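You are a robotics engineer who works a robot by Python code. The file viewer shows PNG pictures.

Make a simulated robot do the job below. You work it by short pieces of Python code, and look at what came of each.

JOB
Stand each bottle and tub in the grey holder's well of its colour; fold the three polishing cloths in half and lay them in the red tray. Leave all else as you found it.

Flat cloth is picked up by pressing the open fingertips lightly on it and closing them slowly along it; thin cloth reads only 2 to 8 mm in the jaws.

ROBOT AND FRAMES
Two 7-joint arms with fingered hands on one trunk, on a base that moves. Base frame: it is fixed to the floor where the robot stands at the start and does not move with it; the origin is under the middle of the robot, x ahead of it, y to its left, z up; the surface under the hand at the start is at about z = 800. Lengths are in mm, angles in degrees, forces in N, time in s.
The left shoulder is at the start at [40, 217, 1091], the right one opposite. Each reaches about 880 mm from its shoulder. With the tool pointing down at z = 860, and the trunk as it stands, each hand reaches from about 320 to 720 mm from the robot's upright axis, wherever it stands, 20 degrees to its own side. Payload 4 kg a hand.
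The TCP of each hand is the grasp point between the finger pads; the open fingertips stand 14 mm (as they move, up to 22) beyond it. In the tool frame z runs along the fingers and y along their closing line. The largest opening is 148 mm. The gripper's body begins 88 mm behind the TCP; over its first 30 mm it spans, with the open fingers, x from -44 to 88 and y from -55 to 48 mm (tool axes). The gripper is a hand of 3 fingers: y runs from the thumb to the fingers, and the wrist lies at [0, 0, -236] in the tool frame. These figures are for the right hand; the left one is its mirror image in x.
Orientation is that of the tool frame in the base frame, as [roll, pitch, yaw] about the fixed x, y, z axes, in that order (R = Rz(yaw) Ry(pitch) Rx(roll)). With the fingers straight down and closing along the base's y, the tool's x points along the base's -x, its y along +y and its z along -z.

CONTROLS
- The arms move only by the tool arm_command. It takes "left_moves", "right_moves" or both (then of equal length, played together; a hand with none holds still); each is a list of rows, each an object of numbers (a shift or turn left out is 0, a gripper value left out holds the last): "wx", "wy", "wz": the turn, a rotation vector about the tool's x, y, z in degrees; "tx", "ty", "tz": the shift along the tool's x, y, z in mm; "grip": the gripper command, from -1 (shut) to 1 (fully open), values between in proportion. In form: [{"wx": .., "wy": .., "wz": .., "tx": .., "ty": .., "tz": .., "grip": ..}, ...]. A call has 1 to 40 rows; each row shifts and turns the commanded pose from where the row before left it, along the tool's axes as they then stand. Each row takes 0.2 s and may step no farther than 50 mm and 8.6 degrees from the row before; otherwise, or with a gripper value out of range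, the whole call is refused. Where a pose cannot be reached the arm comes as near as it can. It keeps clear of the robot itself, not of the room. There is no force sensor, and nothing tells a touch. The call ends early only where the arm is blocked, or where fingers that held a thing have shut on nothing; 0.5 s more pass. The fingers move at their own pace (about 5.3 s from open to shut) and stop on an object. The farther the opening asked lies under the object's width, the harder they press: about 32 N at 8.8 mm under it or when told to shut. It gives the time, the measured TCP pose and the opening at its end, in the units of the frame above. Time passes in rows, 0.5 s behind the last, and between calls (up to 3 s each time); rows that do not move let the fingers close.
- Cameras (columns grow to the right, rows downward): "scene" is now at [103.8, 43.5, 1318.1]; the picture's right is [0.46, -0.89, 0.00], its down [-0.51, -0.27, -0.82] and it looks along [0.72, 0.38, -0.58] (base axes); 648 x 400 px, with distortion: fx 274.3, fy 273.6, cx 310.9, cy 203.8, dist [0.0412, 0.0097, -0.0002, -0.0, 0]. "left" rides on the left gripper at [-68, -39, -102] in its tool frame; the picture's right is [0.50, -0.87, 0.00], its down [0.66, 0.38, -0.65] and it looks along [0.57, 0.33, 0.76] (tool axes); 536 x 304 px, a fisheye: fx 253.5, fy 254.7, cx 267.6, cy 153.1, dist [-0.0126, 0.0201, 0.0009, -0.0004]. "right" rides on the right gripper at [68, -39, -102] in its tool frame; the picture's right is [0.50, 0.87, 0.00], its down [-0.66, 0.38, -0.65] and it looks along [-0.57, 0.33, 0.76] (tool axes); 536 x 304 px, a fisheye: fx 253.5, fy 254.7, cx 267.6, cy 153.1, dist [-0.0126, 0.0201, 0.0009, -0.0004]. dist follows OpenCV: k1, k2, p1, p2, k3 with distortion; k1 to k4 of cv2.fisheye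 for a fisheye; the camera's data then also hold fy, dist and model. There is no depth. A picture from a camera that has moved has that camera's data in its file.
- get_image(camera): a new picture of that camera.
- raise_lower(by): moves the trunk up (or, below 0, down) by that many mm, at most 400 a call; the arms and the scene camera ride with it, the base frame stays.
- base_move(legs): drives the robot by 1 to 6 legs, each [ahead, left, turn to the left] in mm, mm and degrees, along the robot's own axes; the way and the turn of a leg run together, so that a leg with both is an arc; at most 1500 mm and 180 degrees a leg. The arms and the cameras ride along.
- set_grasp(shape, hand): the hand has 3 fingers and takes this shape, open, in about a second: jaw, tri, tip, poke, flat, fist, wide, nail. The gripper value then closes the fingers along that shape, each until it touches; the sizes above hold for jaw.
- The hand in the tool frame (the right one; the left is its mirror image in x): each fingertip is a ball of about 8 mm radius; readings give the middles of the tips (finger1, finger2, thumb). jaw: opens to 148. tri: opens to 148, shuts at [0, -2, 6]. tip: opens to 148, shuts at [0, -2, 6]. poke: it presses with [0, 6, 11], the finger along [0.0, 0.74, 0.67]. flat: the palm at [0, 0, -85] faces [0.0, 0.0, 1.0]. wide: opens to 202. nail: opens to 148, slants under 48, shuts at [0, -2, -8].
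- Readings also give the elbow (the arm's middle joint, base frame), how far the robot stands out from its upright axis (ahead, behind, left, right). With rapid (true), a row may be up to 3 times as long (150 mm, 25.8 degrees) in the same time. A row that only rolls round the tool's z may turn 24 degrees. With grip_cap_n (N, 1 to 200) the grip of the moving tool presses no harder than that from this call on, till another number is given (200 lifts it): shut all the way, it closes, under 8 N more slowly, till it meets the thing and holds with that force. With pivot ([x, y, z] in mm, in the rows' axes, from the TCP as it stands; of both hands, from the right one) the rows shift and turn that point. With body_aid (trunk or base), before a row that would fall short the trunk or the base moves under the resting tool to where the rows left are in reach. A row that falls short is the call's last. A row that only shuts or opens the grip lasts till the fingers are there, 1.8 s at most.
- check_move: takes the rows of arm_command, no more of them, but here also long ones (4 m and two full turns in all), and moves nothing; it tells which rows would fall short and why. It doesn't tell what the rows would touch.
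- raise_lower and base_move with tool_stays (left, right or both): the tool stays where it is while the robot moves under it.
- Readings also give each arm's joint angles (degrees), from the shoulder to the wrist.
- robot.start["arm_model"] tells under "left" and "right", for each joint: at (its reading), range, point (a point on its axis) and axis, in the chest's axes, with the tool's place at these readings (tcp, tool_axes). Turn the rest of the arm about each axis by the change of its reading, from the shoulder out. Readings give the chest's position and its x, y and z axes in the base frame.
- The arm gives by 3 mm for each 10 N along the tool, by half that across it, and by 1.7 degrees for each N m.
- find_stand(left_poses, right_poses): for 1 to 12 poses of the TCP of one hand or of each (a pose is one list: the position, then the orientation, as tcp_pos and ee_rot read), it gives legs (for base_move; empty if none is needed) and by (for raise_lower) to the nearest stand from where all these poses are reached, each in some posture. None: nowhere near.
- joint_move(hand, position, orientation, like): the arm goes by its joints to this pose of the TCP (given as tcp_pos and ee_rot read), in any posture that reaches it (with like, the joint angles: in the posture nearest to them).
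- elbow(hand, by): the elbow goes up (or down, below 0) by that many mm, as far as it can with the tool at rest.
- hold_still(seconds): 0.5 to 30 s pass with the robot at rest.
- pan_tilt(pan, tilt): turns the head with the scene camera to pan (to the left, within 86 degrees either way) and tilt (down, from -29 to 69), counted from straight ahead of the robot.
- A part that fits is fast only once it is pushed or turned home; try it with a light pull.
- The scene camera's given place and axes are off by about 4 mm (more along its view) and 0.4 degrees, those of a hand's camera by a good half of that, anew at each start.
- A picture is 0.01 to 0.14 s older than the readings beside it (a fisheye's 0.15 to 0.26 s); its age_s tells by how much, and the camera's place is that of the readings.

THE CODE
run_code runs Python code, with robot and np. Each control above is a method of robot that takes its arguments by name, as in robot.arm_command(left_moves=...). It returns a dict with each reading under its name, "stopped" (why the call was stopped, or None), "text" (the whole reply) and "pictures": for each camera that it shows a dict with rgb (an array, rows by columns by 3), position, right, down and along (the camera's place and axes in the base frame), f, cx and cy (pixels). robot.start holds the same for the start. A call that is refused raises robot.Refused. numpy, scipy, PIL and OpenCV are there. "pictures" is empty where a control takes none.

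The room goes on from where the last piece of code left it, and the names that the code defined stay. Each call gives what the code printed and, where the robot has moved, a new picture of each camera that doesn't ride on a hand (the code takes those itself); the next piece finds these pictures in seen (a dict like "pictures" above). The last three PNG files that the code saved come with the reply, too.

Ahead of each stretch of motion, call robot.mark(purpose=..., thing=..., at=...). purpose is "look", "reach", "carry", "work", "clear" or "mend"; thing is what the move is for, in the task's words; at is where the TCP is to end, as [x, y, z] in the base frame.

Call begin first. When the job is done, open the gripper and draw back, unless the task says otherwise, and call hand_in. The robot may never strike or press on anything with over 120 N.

Request:
begin()

```text
The code runs in /workdir/runs/start0.
clock: 0.0
left_tcp_pos: [342.7, 394.0, 1060.8]
left_ee_rot: [-179.9, -0.1, 180.0]
left_grip_width: 148.0
left_shape: jaw
left_fingertips: [[-71.0, 40.6, 6.1], [71.6, 40.7, 6.7], [0.6, -82.4, 5.5]]
left_joint angles: [-2.3, 130.5, 10.4, 114.8, -78.9, 95.0, -92.9]
left_elbow: [79.0, 491.0, 1331.0]
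right_tcp_pos: [379.4, 51.2, 1020.3]
right_ee_rot: [-180.0, -0.1, -179.9]
right_grip_width: 148.0
right_shape: jaw
right_fingertips: [[71.0, 41.3, 6.1], [-70.8, 40.2, 6.3], [0.5, -81.7, 5.7]]
right_joint angles: [103.7, 5.1, -74.5, 101.3, -119.7, 129.6, 143.2]
right_elbow: [394.0, -220.0, 1186.0]
trunk travel left (down, up): [-261.0, 244.0]
robot x, y, heading: [-1.2, 0.3, -0.2]
stands out: [470.0, 280.0, 570.0, 280.0]
chest position: [3.9, 2.0, 1090.6]
chest axes: [[1.0, 0.0, -0.0036], [0.0, 1.0, -0.0018], [0.0036, 0.0018, 1.0]]
head pan, tilt: [27.4, 35.0]
at 0 s; pictures: scene
```

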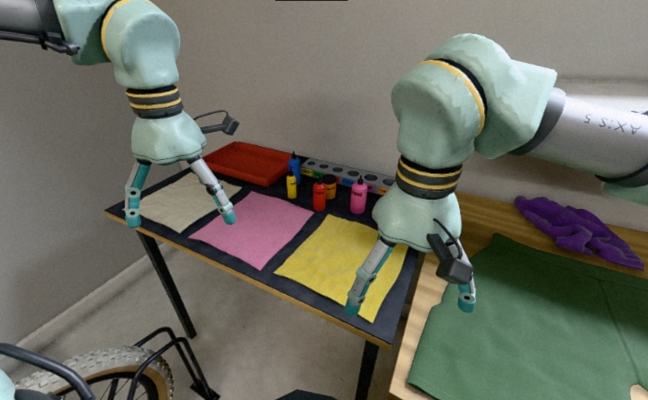

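```python
import numpy as np, cv2
from PIL import Image
print(robot.start.keys())
print(robot.start['arm_model'])
P={}
for c in ['scene','left','right']:
    r=robot.get_image(camera=c)
    p=r['pictures'][c]
    P[c]=p
    print(c,{k:v for k,v in p.items() if k!='rgb'})
    im=Image.fromarray(p['rgb']); im=im.resize((im.width*3,im.height*3),Image.LANCZOS); im.save(f'{c}0.png')
print(r['text'])
```

```text
dict_keys(['stopped', 'text', 'clock', 'left_tcp_pos', 'left_ee_rot', 'left_grip_width', 'left_shape', 'left_fingertips', 'left_joint angles', 'left_elbow', 'right_tcp_pos', 'right_ee_rot', 'right_grip_width', 'right_shape', 'right_fingertips', 'right_joint angles', 'right_elbow', 'trunk travel left (down, up)', 'robot x, y, heading', 'stands out', 'chest position', 'chest axes', 'head pan, tilt', 'pictures', 'arm_model'])
{'left': {'at': [-2.28, 130.46, 10.38, 114.83, -78.86, 94.98, -92.93], 'range': [[-66.0, 170.0], [-23.0, 147.0], [-147.0, 147.0], [2.0, 144.0], [-164.0, 164.0], [-164.0, 164.0], [-172.0, 172.0]], 'point': [[36.1, 144.4, 1.2], [36.1, 214.6, 1.3], [38.7, 297.8, 72.6], [74.4, 488.5, 241.8], [166.3, 469.9, 244.7], [333.8, 389.6, 210.5], [334.1, 389.7, 155.5]], 'axis': [[0.0, -1.0, -0.0018], [0.9993, 0.0001, -0.0363], [-0.0235, -0.7596, -0.6499], [0.153, 0.6397, -0.7532], [-0.8868, 0.4253, 0.1811], [-0.0473, 0.8637, 0.5018], [-0.0055, -0.0022, 1.0]], 'slides': [False, False, False, False, False, False, False], 'tcp': [335.1, 390.1, -25.2], 'tool_axes': [[-1.0, -0.0003, -0.0055], [-0.0003, 1.0, 0.0022], [0.0055, 0.0022, -1.0]]}, 'right': {'at': [103.72, 5.11, -74.48, 101.31, -119.7, 129.57, 143.23], 'range': [[-66.0, 170.0], [-23.0, 147.0], [-147.0, 147.0], [2.0, 144.0], [-164.0, 164.0], [-164.0, 164.0], [-172.0, 172.0]], 'point': [[36.1, -148.4, 0.7], [36.1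, -218.6, 0.6], [142.0, -228.4, 26.8], [389.8, -222.5, 96.5], [403.2, -134.3, 125.6], [370.9, 46.7, 169.0], [371.2, 46.9, 114.0]], 'axis': [[0.0, -1.0, -0.0018], [0.2406, 0.0018, -0.9706], [0.9668, -0.0896, 0.2395], [-0.255, -0.2683, 0.929], [-0.1709, 0.9581, 0.2298], [-0.692, 0.5189, -0.5019], [0.0049, 0.0032, -1.0]], 'slides': [False, False, False, False, False, False, False], 'tcp': [372.0, 47.5, -66.6], 'tool_axes': [[-1.0, -0.0014, -0.0049], [-0.0014, 1.0, 0.0032], [0.0049, 0.0032, -1.0]]}}
scene {'position': array([ 103.8,   43.5, 1318.1]), 'right': array([ 0.461 , -0.8874,  0.    ]), 'down': array([-0.5118, -0.2658, -0.8169]), 'along': array([ 0.7249,  0.3766, -0.5768]), 'f': 274.3, 'cx': 310.9, 'cy': 203.8, 'fy': 273.6, 'dist': array([ 0.0412,  0.0097, -0.0002, -0.    ,  0.    ]), 'model': 'radial', 'age_s': 0.029}
left {'position': array([ 411.1,  355.1, 1161.9]), 'right': array([-0.4992, -0.8665,  0.0016]), 'down': array([-0.6549,  0.3786,  0.6541]), 'along': array([-0.5674,  0.3254, -0.7564]), 'f': 253.5, 'cx': 267.6, 'cy': 153.1, 'fy': 254.7, 'dist': array([-0.0126,  0.0201,  0.0009, -0.0004]), 'model': 'fisheye', 'age_s': 0.192}
right {'position': array([ 311. ,   12.1, 1122.9]), 'right': array([-5.019e-01,  8.649e-01,  3.000e-04]), 'down': array([0.6554, 0.3802, 0.6527]), 'along': array([ 0.5644,  0.3279, -0.7577]), 'f': 253.5, 'cx': 267.6, 'cy': 153.1, 'fy': 254.7, 'dist': array([-0.0126,  0.0201,  0.0009, -0.0004]), 'model': 'fisheye', 'age_s': 0.169}
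taken
at 0 s; pictures: scene0.png, left0.png, right0.png
```

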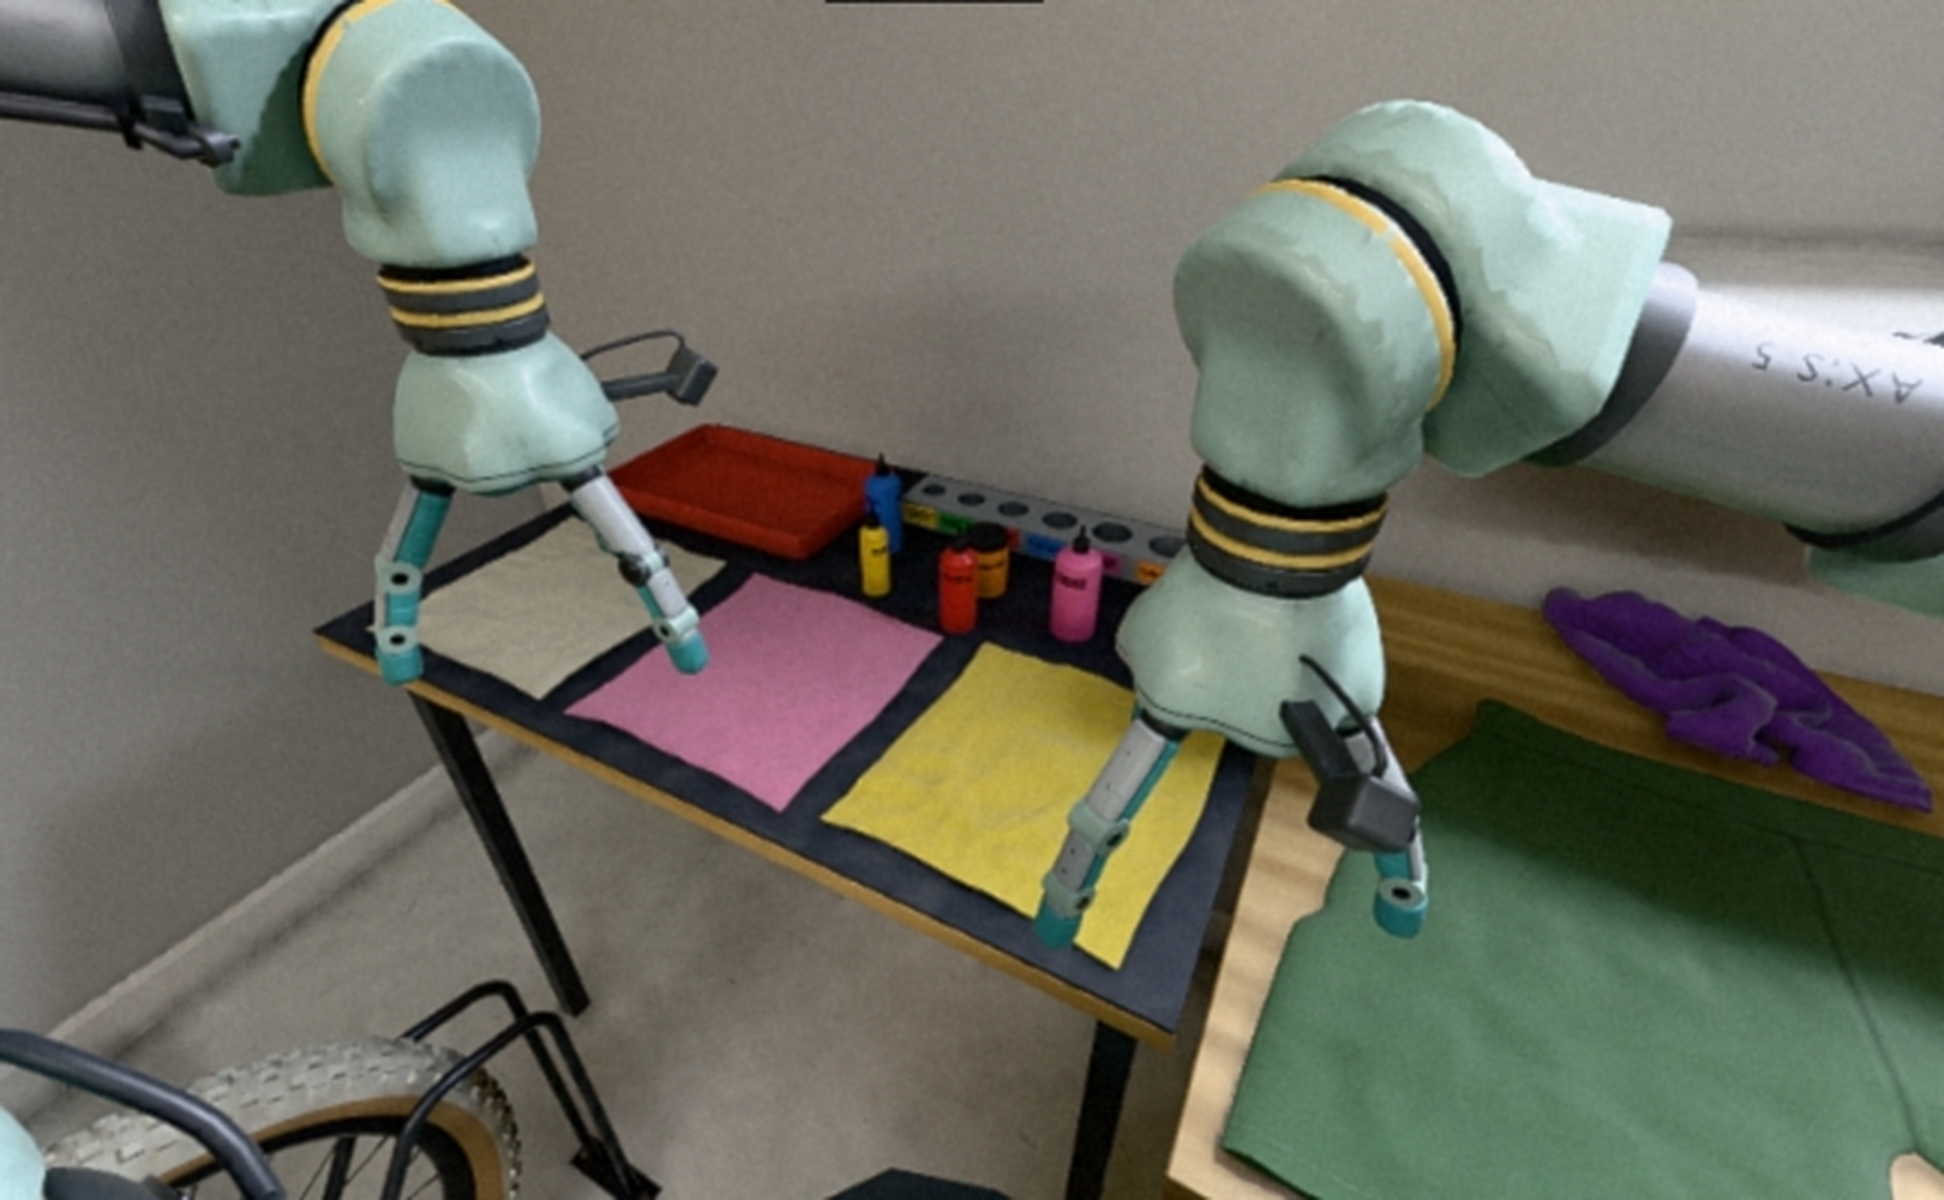

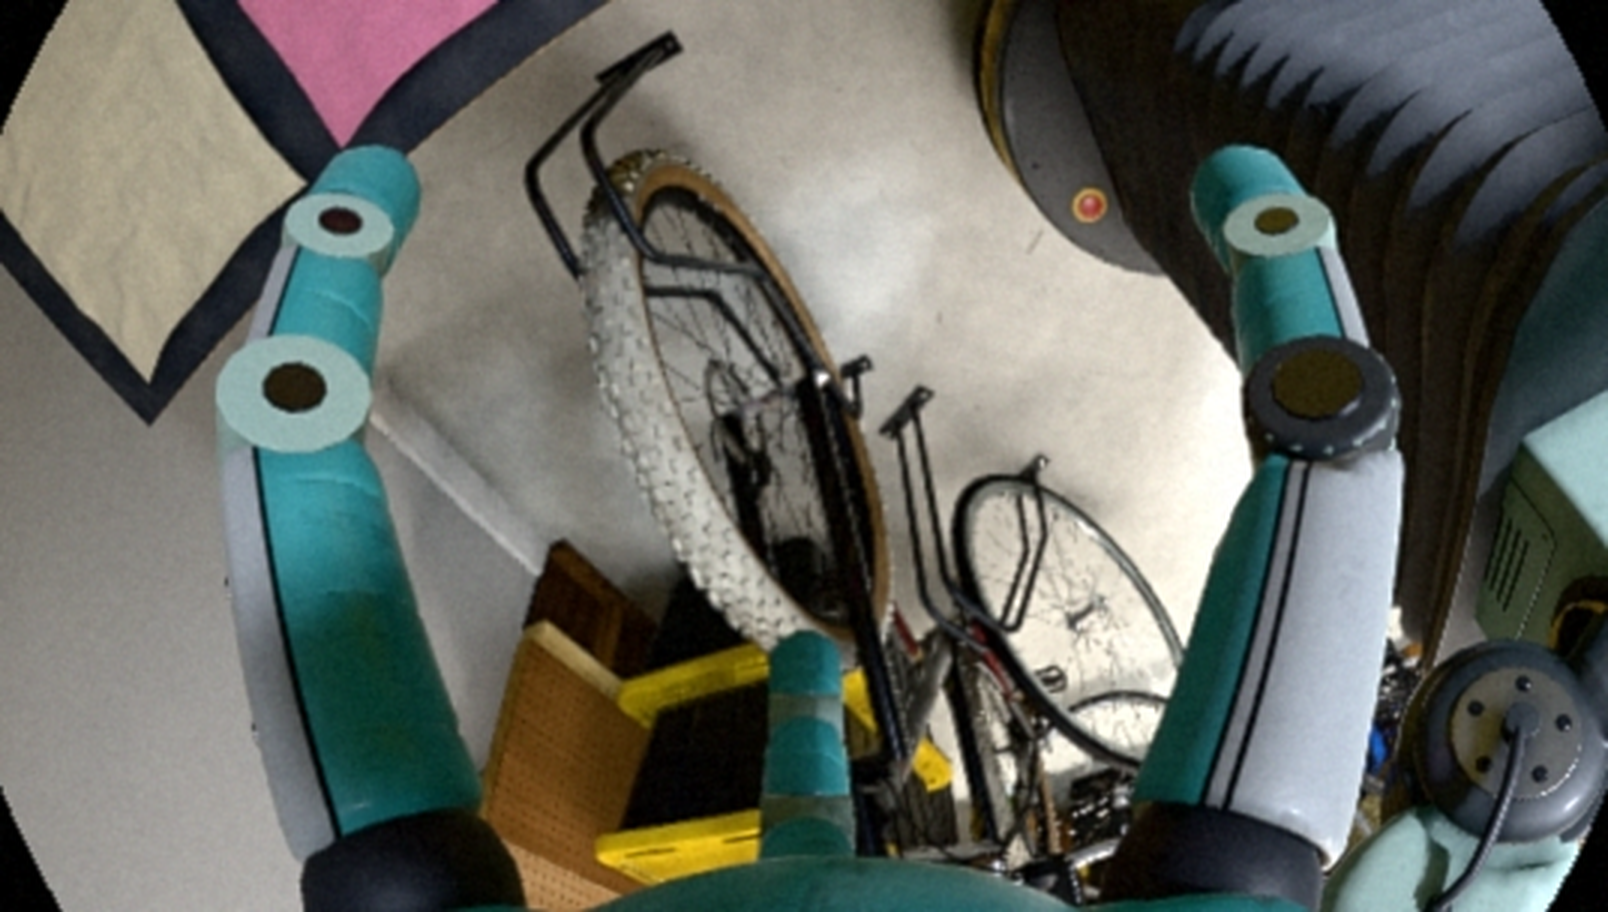

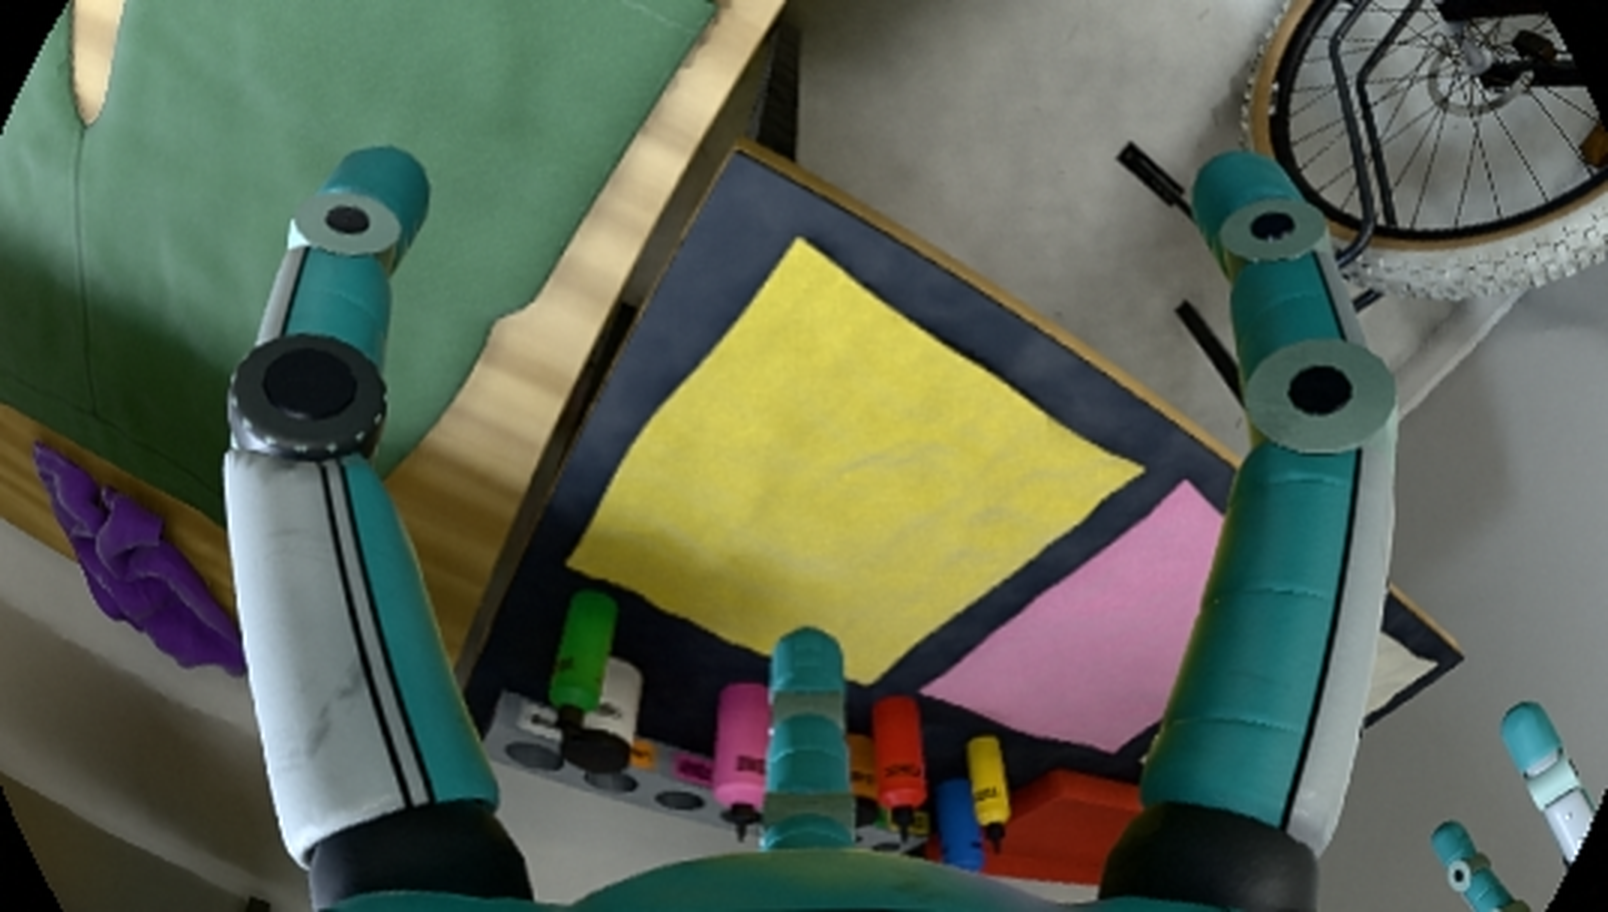

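```python
from scipy.spatial.transform import Rotation as Rot
def Kof(p): return np.array([[p['f'],0,p['cx']],[0,p['fy'],p['cy']],[0,0,1.]])
def Rof(p): return np.stack([p['right'],p['down'],p['along']],1)
def ray(p,uv):
    pts=np.array(uv,float).reshape(-1,1,2)
    if p['model']=='fisheye':
        n=cv2.fisheye.undistortPoints(pts,Kof(p),np.array(p['dist'],float)[:4]).reshape(-1,2)
    else:
        n=cv2.undistortPointsIter(pts,Kof(p),np.array(p['dist'],float),None,None,(3,50,1e-9)).reshape(-1,2)
    d=np.c_[n,np.ones(len(n))]@Rof(p).T
    d/=np.linalg.norm(d,axis=1)[:,None]
    return d if np.ndim(uv)>1 else d[0]
def onz(p,uv,z):
    d=ray(p,uv); o=np.array(p['position'])
    if d.ndim==1: return o+d*(z-o[2])/d[2]
    return o+d*((z-o[2])/d[:,2])[:,None]
def proj(p,X):
    X=np.array(X,float); one=X.ndim==1
    c=(X.reshape(-1,3)-p['position'])@np.linalg.inv(Rof(p)).T
    if p['model']=='fisheye':
        r=np.hypot(c[:,0],c[:,1]); th=np.arctan2(r,c[:,2]); k=p['dist']
        td=th*(1+k[0]*th**2+k[1]*th**4+k[2]*th**6+k[3]*th**8)
        s=td/np.maximum(r,1e-9)
        uv=np.c_[p['f']*c[:,0]*s+p['cx'],p['fy']*c[:,1]*s+p['cy']]
    else:
        uv=cv2.projectPoints(c,np.zeros(3),np.zeros(3),Kof(p),np.array(p['dist'],float))[0].reshape(-1,2)
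    return uv[0] if one else uv
def tri(*obs):
    A=np.zeros((3,3));b=np.zeros(3)
    for p,uv in obs:
        d=ray(p,uv);M=np.eye(3)-np.outer(d,d);A+=M;b+=M@p['position']
    X=np.linalg.solve(A,b)
    return X.round(1),[ (proj(p,X)-uv).round(1).tolist() for p,uv in obs]
def u3(x,y,s=3): return np.array([(x+0.5)/s-0.5,(y+0.5)/s-0.5])
def crop(p,box,s,name,grid=10):
    x0,y0,x1,y1=box
    im=cv2.resize(p['rgb'][y0:y1,x0:x1],None,fx=s,fy=s,interpolation=cv2.INTER_CUBIC)
    im=np.ascontiguousarray(im)
    if grid:
        for x in range((x0//grid+1)*grid,x1,grid):
            X=int((x-x0+0.5)*s); cv2.line(im,(X,0),(X,8),(255,255,0),1); cv2.putText(im,str(x),(X-12,22),0,0.4,(255,255,0),1)
        for y in range((y0//grid+1)*grid,y1,grid):
            Y=int((y-y0+0.5)*s); cv2.line(im,(0,Y),(8,Y),(255,255,0),1); cv2.putText(im,str(y),(10,Y+4),0,0.4,(255,255,0),1)
    Image.fromarray(im).save(name); return im
def ortho(p,z,xr,yr,res=1.0):
    # top-down view: picture up = +x, picture left = +y
    xs=np.arange(xr[1],xr[0],-res); ys=np.arange(yr[1],yr[0],-res)
    Y,X=np.meshgrid(ys,xs)
    uv=proj(p,np.c_[X.ravel(),Y.ravel(),np.full(X.size,z)]).astype(np.float32)
    return cv2.remap(p['rgb'],uv[:,0].reshape(X.shape),uv[:,1].reshape(X.shape),cv2.INTER_CUBIC)
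def gridit(im,xr,yr,res,step=50):
    im=np.ascontiguousarray(im); ov=im.copy()
    for x in range(int(np.ceil(xr[0]/step)*step),int(xr[1]),step):
        r=int(round((xr[1]-x)/res)); cv2.line(ov,(0,r),(im.shape[1],r),(0,255,255),1); cv2.putText(im,str(x),(2,r-2),0,0.45,(255,255,255),1); cv2.putText(ov,str(x),(2,r-2),0,0.45,(255,255,255),1)
    for y in range(int(np.ceil(yr[0]/step)*step),int(yr[1]),step):
        c=int(round((yr[1]-y)/res)); cv2.line(ov,(c,0),(c,im.shape[0]),(0,255,255),1); cv2.putText(im,str(y),(c+2,12),0,0.45,(255,255,255),1); cv2.putText(ov,str(y),(c+2,12),0,0.45,(255,255,255),1)
    return cv2.addWeighted(im,0.7,ov,0.3,0)
S,L,R=P['scene'],P['left'],P['right']
print('yel near right',tri((S,u3(1118,970)),(R,u3(799,237))))
print('yel near left',tri((S,u3(820,819)),(R,u3(1146,468))))
print('pink near right',tri((S,u3(781,811)),(R,u3(1187,479))))
print('pink far right',tri((S,u3(944,636)),(R,u3(917,692))))
print('pink far left',tri((S,u3(754,573)),(R,u3(1114,753))))
print('pink near left',tri((S,u3(563,711)),(L,u3(342,152))))
print('beige near right',tri((S,u3(537,699)),(L,u3(308,184))))
print('table near right',tri((S,u3(1172,1034)),(R,u3(738,150))))
print('table near left',tri((S,u3(313,631)),(R,u3(1464,657)),(L,u3(150,426))))
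print('yel tip',tri((S,u3(872,503)),(R,u3(998,853))))
print('pink tip',tri((S,u3(1083,525)),(R,u3(742,840))))
print('red tip',tri((S,u3(958,530)),(R,u3(904,843))))
crop(S,(190,130,410,230),8,'a.png')
crop(R,(140,180,400,304),7,'b.png')
```

```text
yel near right (array([428.7,  78.2, 820. ]), [[0.1, 0.1], [0.1, 0.2]])
yel near left (array([446.8, 321.7, 814. ]), [[-0.0, 0.3], [-0.0, 0.4]])
pink near right (array([438.6, 352.8, 814.9]), [[-0.0, 0.4], [-0.0, 0.5]])
pink far right (array([713.8, 349.1, 804.5]), [[-0.2, 0.5], [-0.3, 0.6]])
pink far left (array([714.5, 592.3, 811.3]), [[-0.1, 0.2], [-0.1, 0.2]])
pink near left (array([454.9, 614.4, 801.1]), [[-0.8, -0.2], [0.4, -1.2]])
beige near right (array([456. , 647.5, 801.5]), [[-0.4, -0.1], [0.2, -0.6]])
table near right (array([409.1,  37.5, 811.8]), [[0.1, 0.1], [0.1, 0.2]])
table near left (array([431. , 940.4, 801.4]), [[-0.9, -1.0], [-0.8, 0.2], [1.4, -0.0]])
yel tip (array([759.3, 457.9, 912.1]), [[-0.2, 0.4], [-0.3, 0.5]])
pink tip (array([797.5, 241.1, 922.2]), [[-0.5, 0.5], [-0.7, 0.6]])
red tip (array([737.2, 344.8, 923. ]), [[0.3, -0.4], [0.5, -0.6]])
at 0 s; pictures: a.png, b.png
```

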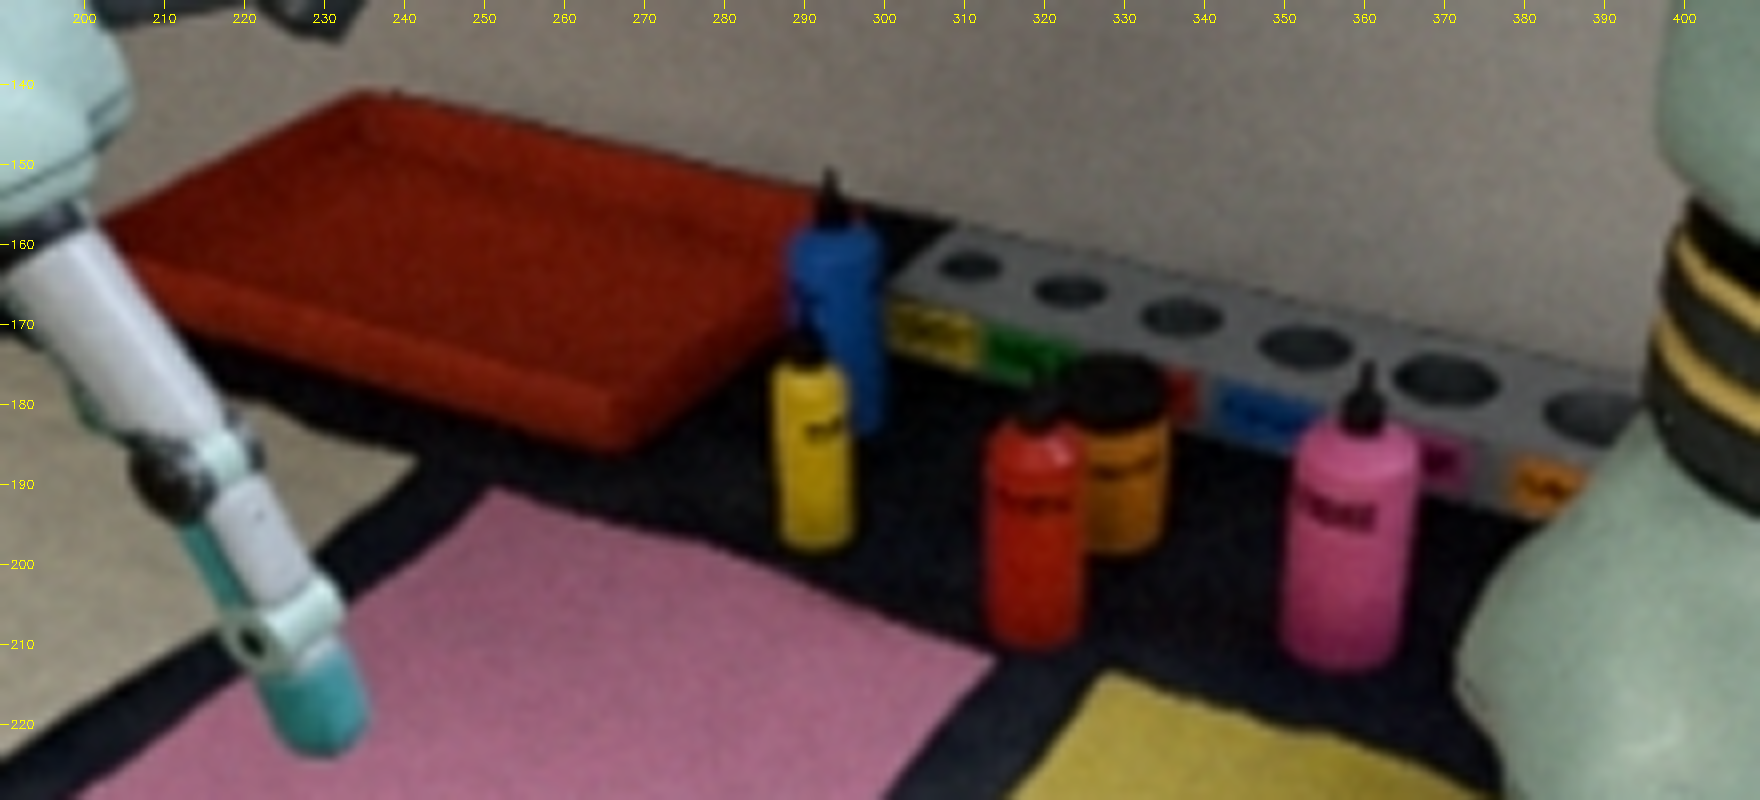

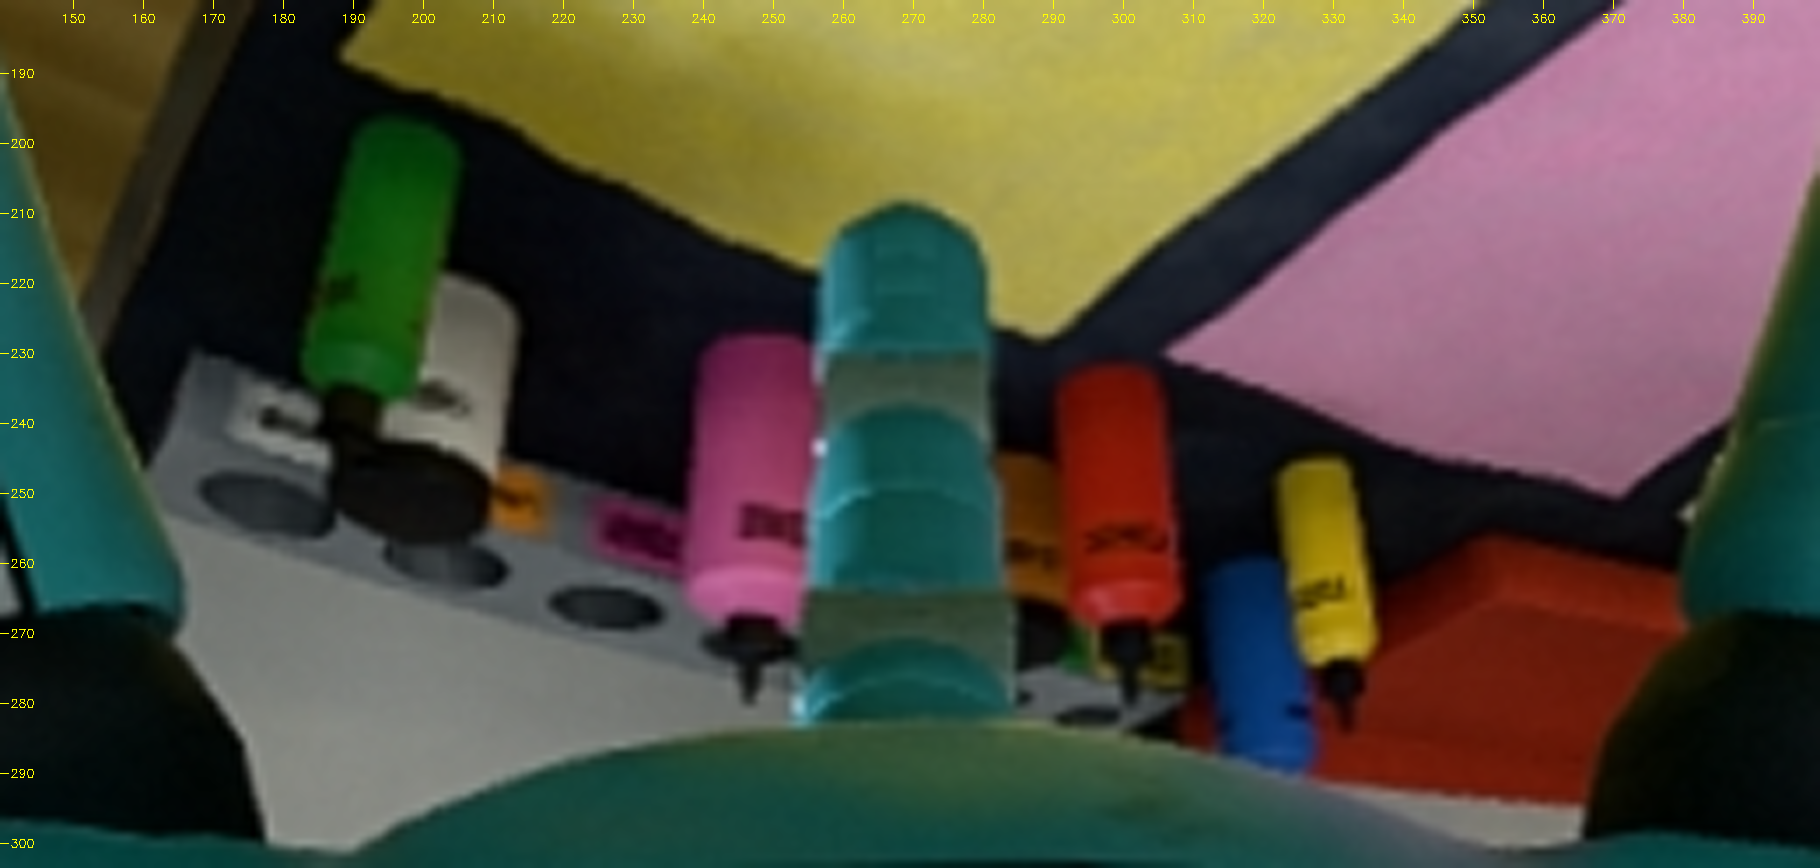

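```python
xr=(300,1150);yr=(-100,1050)
a=gridit(ortho(S,800,xr,yr,1),xr,yr,1,100); Image.fromarray(a).save('a.png')
a=gridit(ortho(R,800,xr,yr,1),xr,yr,1,100); Image.fromarray(a).save('b.png')
xr=(-800,1100);yr=(-300,1600)
a=gridit(ortho(S,0,xr,yr,2.5),xr,yr,2.5,200);b=gridit(ortho(L,0,xr,yr,2.5),xr,yr,2.5,200); Image.fromarray(np.hstack([a,b])).save('c.png')
```

```text
at 0 s; pictures: a.png, b.png, c.png
```

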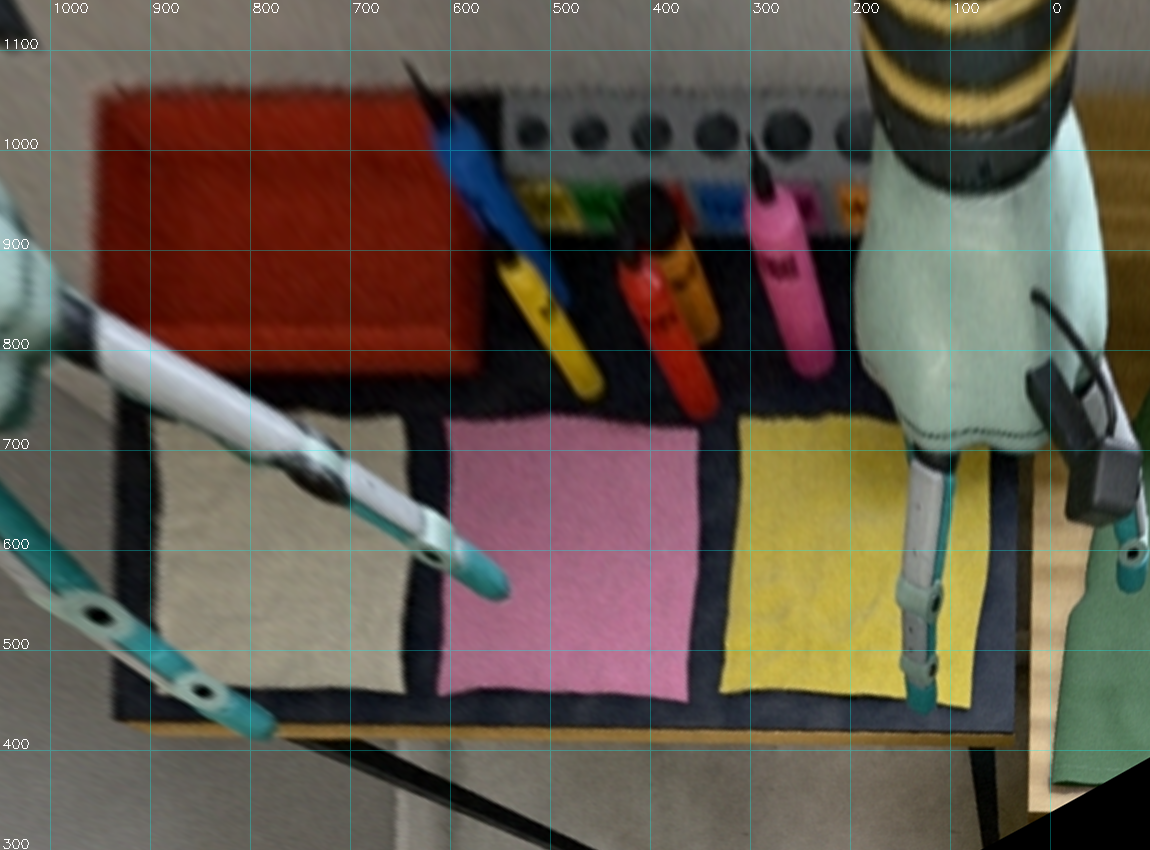

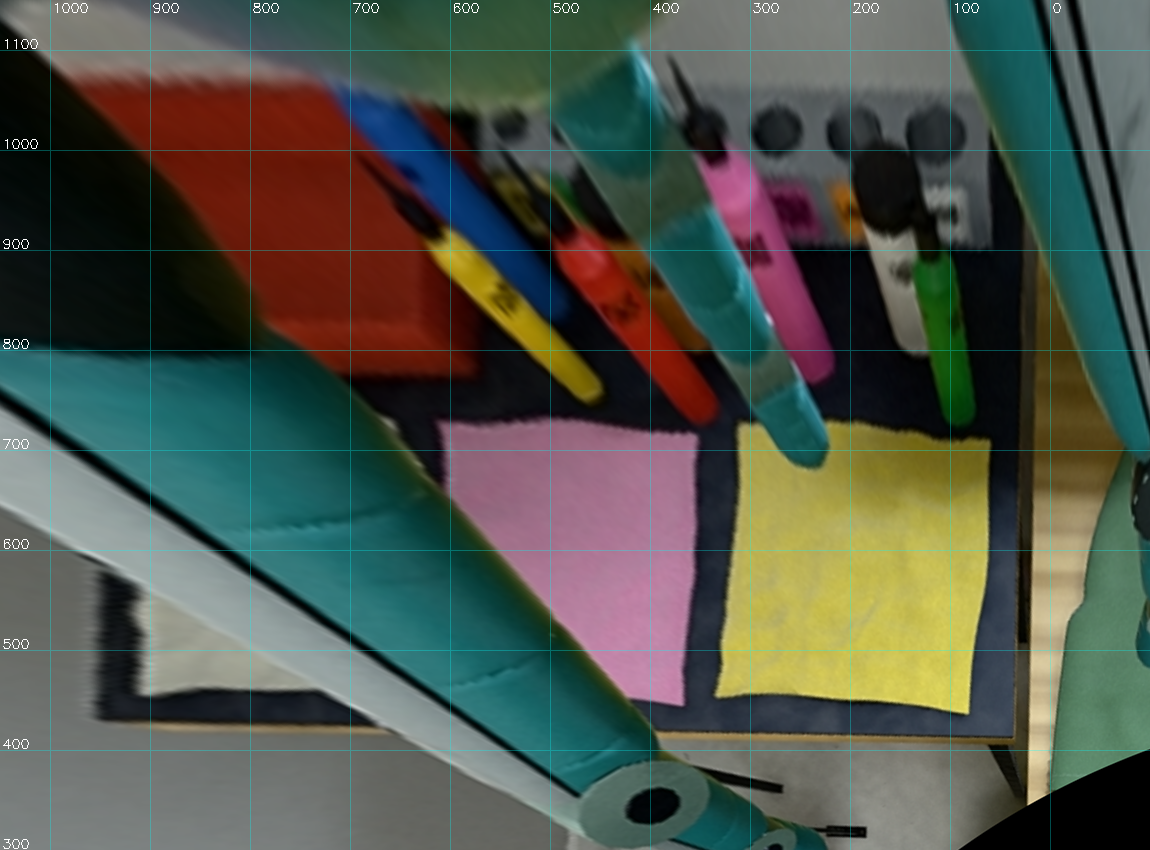

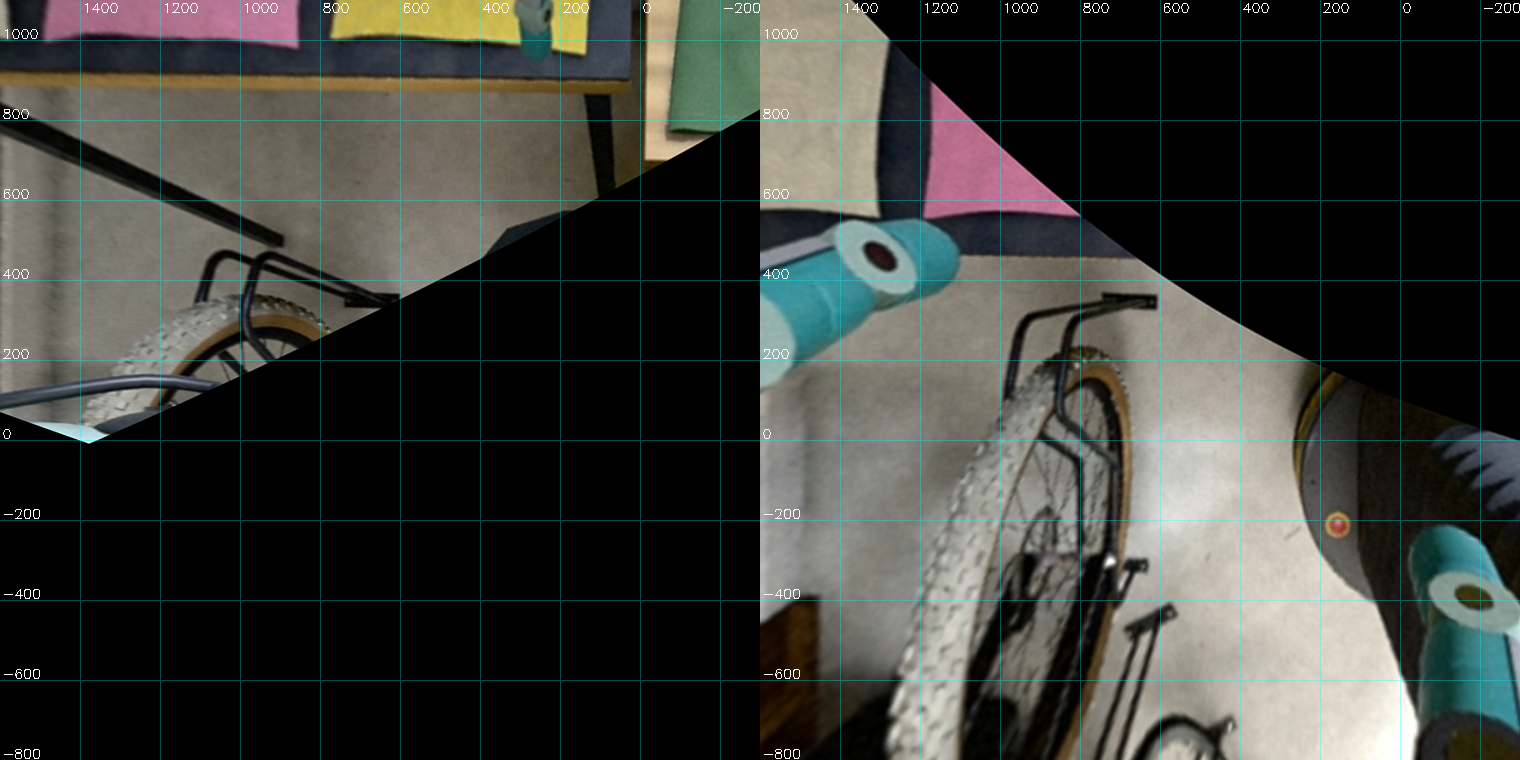

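```python
robot.mark(purpose="look",thing="room for the base beside the bicycle",at=[342.7,394.0,1060.8])
r=robot.pan_tilt(pan=80,tilt=55)
print(r['text'])
S1=robot.get_image(camera='scene')['pictures']['scene']
def big(p,name,s=3):
    im=Image.fromarray(p['rgb']); im.resize((im.width*s,im.height*s),Image.LANCZOS).save(name)
big(S1,'a.png')
print({k:v for k,v in S1.items() if k!='rgb'})
```

```text
clock: 1.6
left_tcp_pos: [343.1, 393.9, 1060.5]
left_ee_rot: [-179.9, -0.2, 180.0]
left_grip_width: 148.0
left_shape: jaw
left_fingertips: [[-71.0, 40.6, 6.1], [71.6, 40.7, 6.7], [0.6, -82.4, 5.5]]
left_joint angles: [-2.4, 130.5, 10.4, 114.7, -78.8, 95.0, -93.0]
left_elbow: [80.0, 491.0, 1331.0]
right_tcp_pos: [378.8, 51.4, 1020.1]
right_ee_rot: [-179.9, -0.2, -179.9]
right_grip_width: 148.0
right_shape: jaw
right_fingertips: [[71.0, 41.3, 6.1], [-70.8, 40.2, 6.3], [0.5, -81.7, 5.7]]
right_joint angles: [103.7, 5.1, -74.5, 101.3, -119.7, 129.6, 143.3]
right_elbow: [394.0, -220.0, 1186.0]
trunk travel left (down, up): [-261.0, 244.0]
robot x, y, heading: [-1.2, 0.3, -0.2]
stands out: [470.0, 280.0, 570.0, 280.0]
chest position: [3.9, 2.0, 1090.6]
chest axes: [[1.0, 0.0, -0.0036], [0.0, 1.0, -0.0019], [0.0036, 0.0019, 1.0]]
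head pan, tilt: [79.9, 55.0]
{'position': array([  37.4,   74.1, 1289.7]), 'right': array([ 0.9845, -0.1752, -0.0032]), 'down': array([-0.1456, -0.808 , -0.5709]), 'along': array([ 0.0975,  0.5626, -0.821 ]), 'f': 274.3, 'cx': 310.9, 'cy': 203.8, 'fy': 273.6, 'dist': array([ 0.0412,  0.0097, -0.0002, -0.    ,  0.    ]), 'model': 'radial', 'age_s': 0.034}
at 2 s; pictures: scene, a.png
```

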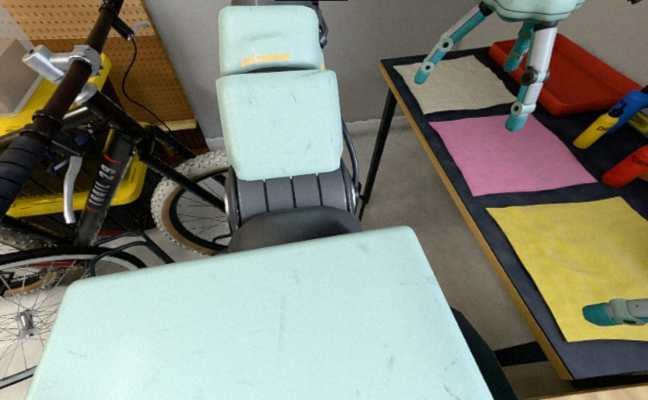

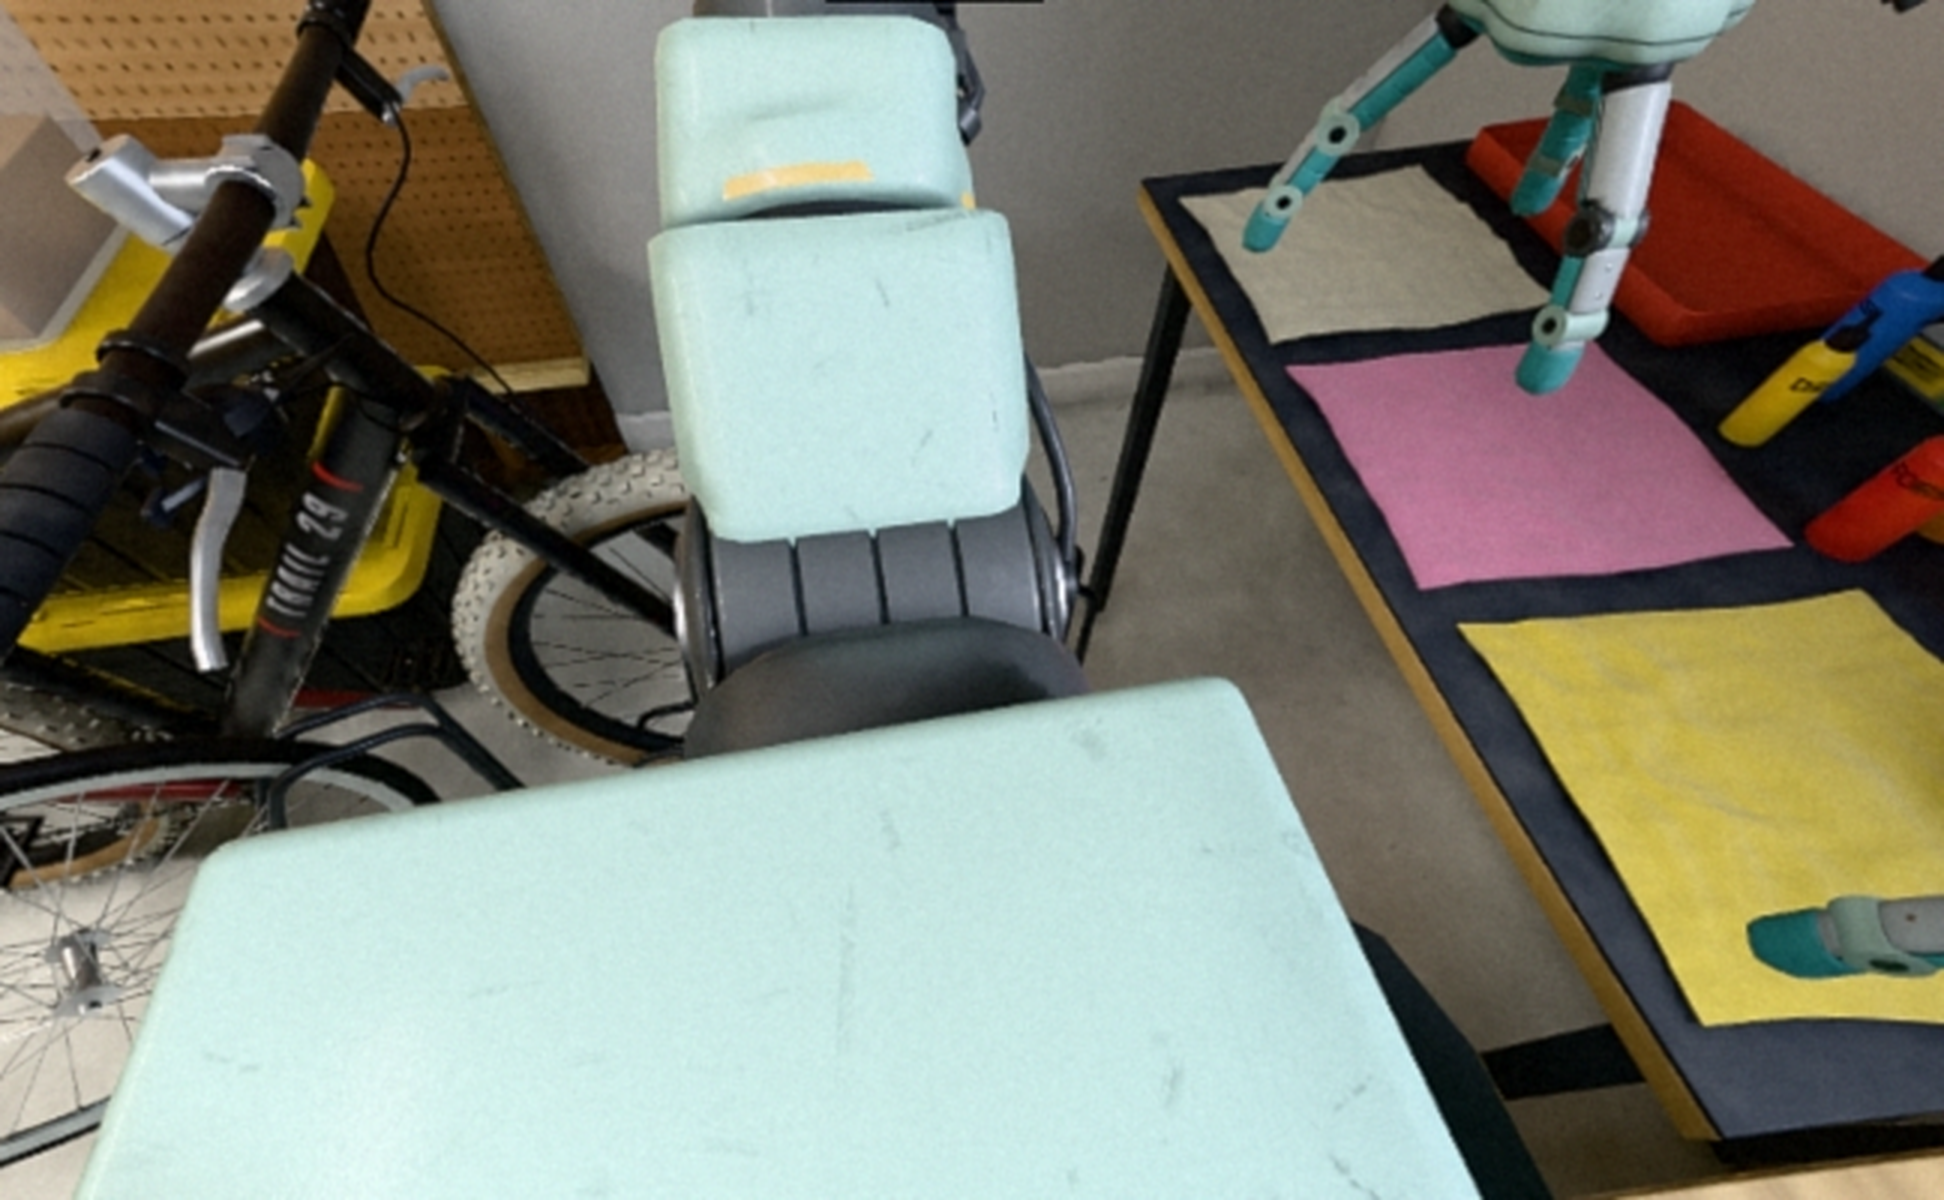

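```python
def ony(p,uv,y):
    d=ray(p,uv);o=p['position'];return (o+d*(y-o[1])/d[1]).round()
print('stem',ony(S1,u3(260,175),670))
z=ony(S1,u3(260,175),670)[2]
for uv in [(20,530),(150,370),(330,20),(210,660)]: print(onz(S1,u3(*uv),z).round())
print('tyre top',ony(S1,u3(640,470),670),ony(S,u3(380,1060),670),ony(S,u3(515,1150),670),ony(S,u3(505,985),700),ony(S,u3(545,1015),640))
for z in (1130,1170,1200): print('chest',onz(S1,u3(1235,685),z).round(),onz(S1,u3(210,850),z).round())
print('table',tri((S1,u3(1142,180)),(S,u3(313,631)),(L,u3(150,426))),tri((S1,u3(1716,1139)),(S,u3(1172,1034)),(R,u3(738,150))))
print(tri((S1,u3(1286,367)),(S,u3(563,711)),(L,u3(342,152))),tri((S1,u3(1421,590)),(S,u3(781,811)),(R,u3(1187,479))),tri((S1,u3(1792,546)),(S,u3(944,636)),(R,u3(917,692))))
print(tri((S1,u3(1456,624)),(S,u3(820,819)),(R,u3(1146,468))),tri((S1,u3(1703,1026)),(S,u3(1118,970)),(R,u3(799,237))))
print('legs',onz(S,u3(580,1010),0).round())
for lp,rp in [([[950,480,870,180,0,180]],[[950,100,870,180,0,180]]),([[950,480,870,180,0,180],[950,100,870,180,0,180]],None),([[830,860,830,180,0,180]],[[830,610,830,180,0,180]])]:
    kw={'left_poses':lp}
    if rp: kw['right_poses']=rp
    print(robot.find_stand(**kw)['text'])
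```

```text
stem [-284.  670. 1007.]
[-304.  379. 1007.]
[-289.  483. 1007.]
[-288.  898. 1007.]
[-211.  296. 1007.]
tyre top [-139.  670.  727.] [223. 670. 542.] [271. 670. 255.] [346. 700. 450.] [344. 640. 441.]
chest [ 119.  152. 1130.] [ -89.  153. 1130.]
chest [  98.  133. 1170.] [ -58.  134. 1170.]
chest [  83.  118. 1200.] [ -34.  119. 1200.]
table (array([434.9, 958.6, 791.3]), [[0.6, 0.8], [-1.9, -0.7], [0.3, -0.7]]) (array([414.2,  38.4, 798.3]), [[1.9, 0.5], [-0.8, 1.3], [-0.3, 0.6]])
(array([454.8, 616.1, 800.4]), [[0.5, 0.5], [-1.2, -0.2], [0.1, -0.6]]) (array([441.6, 359.5, 808.2]), [[1.1, 0.7], [-1.3, 0.4], [-0.3, 0.4]]) (array([722.8, 356.2, 797.2]), [[0.8, 0.8], [-0.9, 0.2], [-0.4, 0.5]])
(array([450.3, 328.4, 807. ]), [[1.0, 0.9], [-1.3, 0.2], [-0.3, 0.4]]) (array([433.9,  80.8, 808.9]), [[1.7, 1.3], [-1.1, 0.5], [-0.2, 0.7]])
legs [495. 896.   0.]
legs: None
by: None
legs: [[225.0, 300.0, 0.0], [0.0, 0.0, -90.0]]
by: 0.0
legs: [[750.0, 1125.0, 0.0], [0.0, 0.0, -90.0]]
by: -200.0
at 2 s; pictures: scene
```

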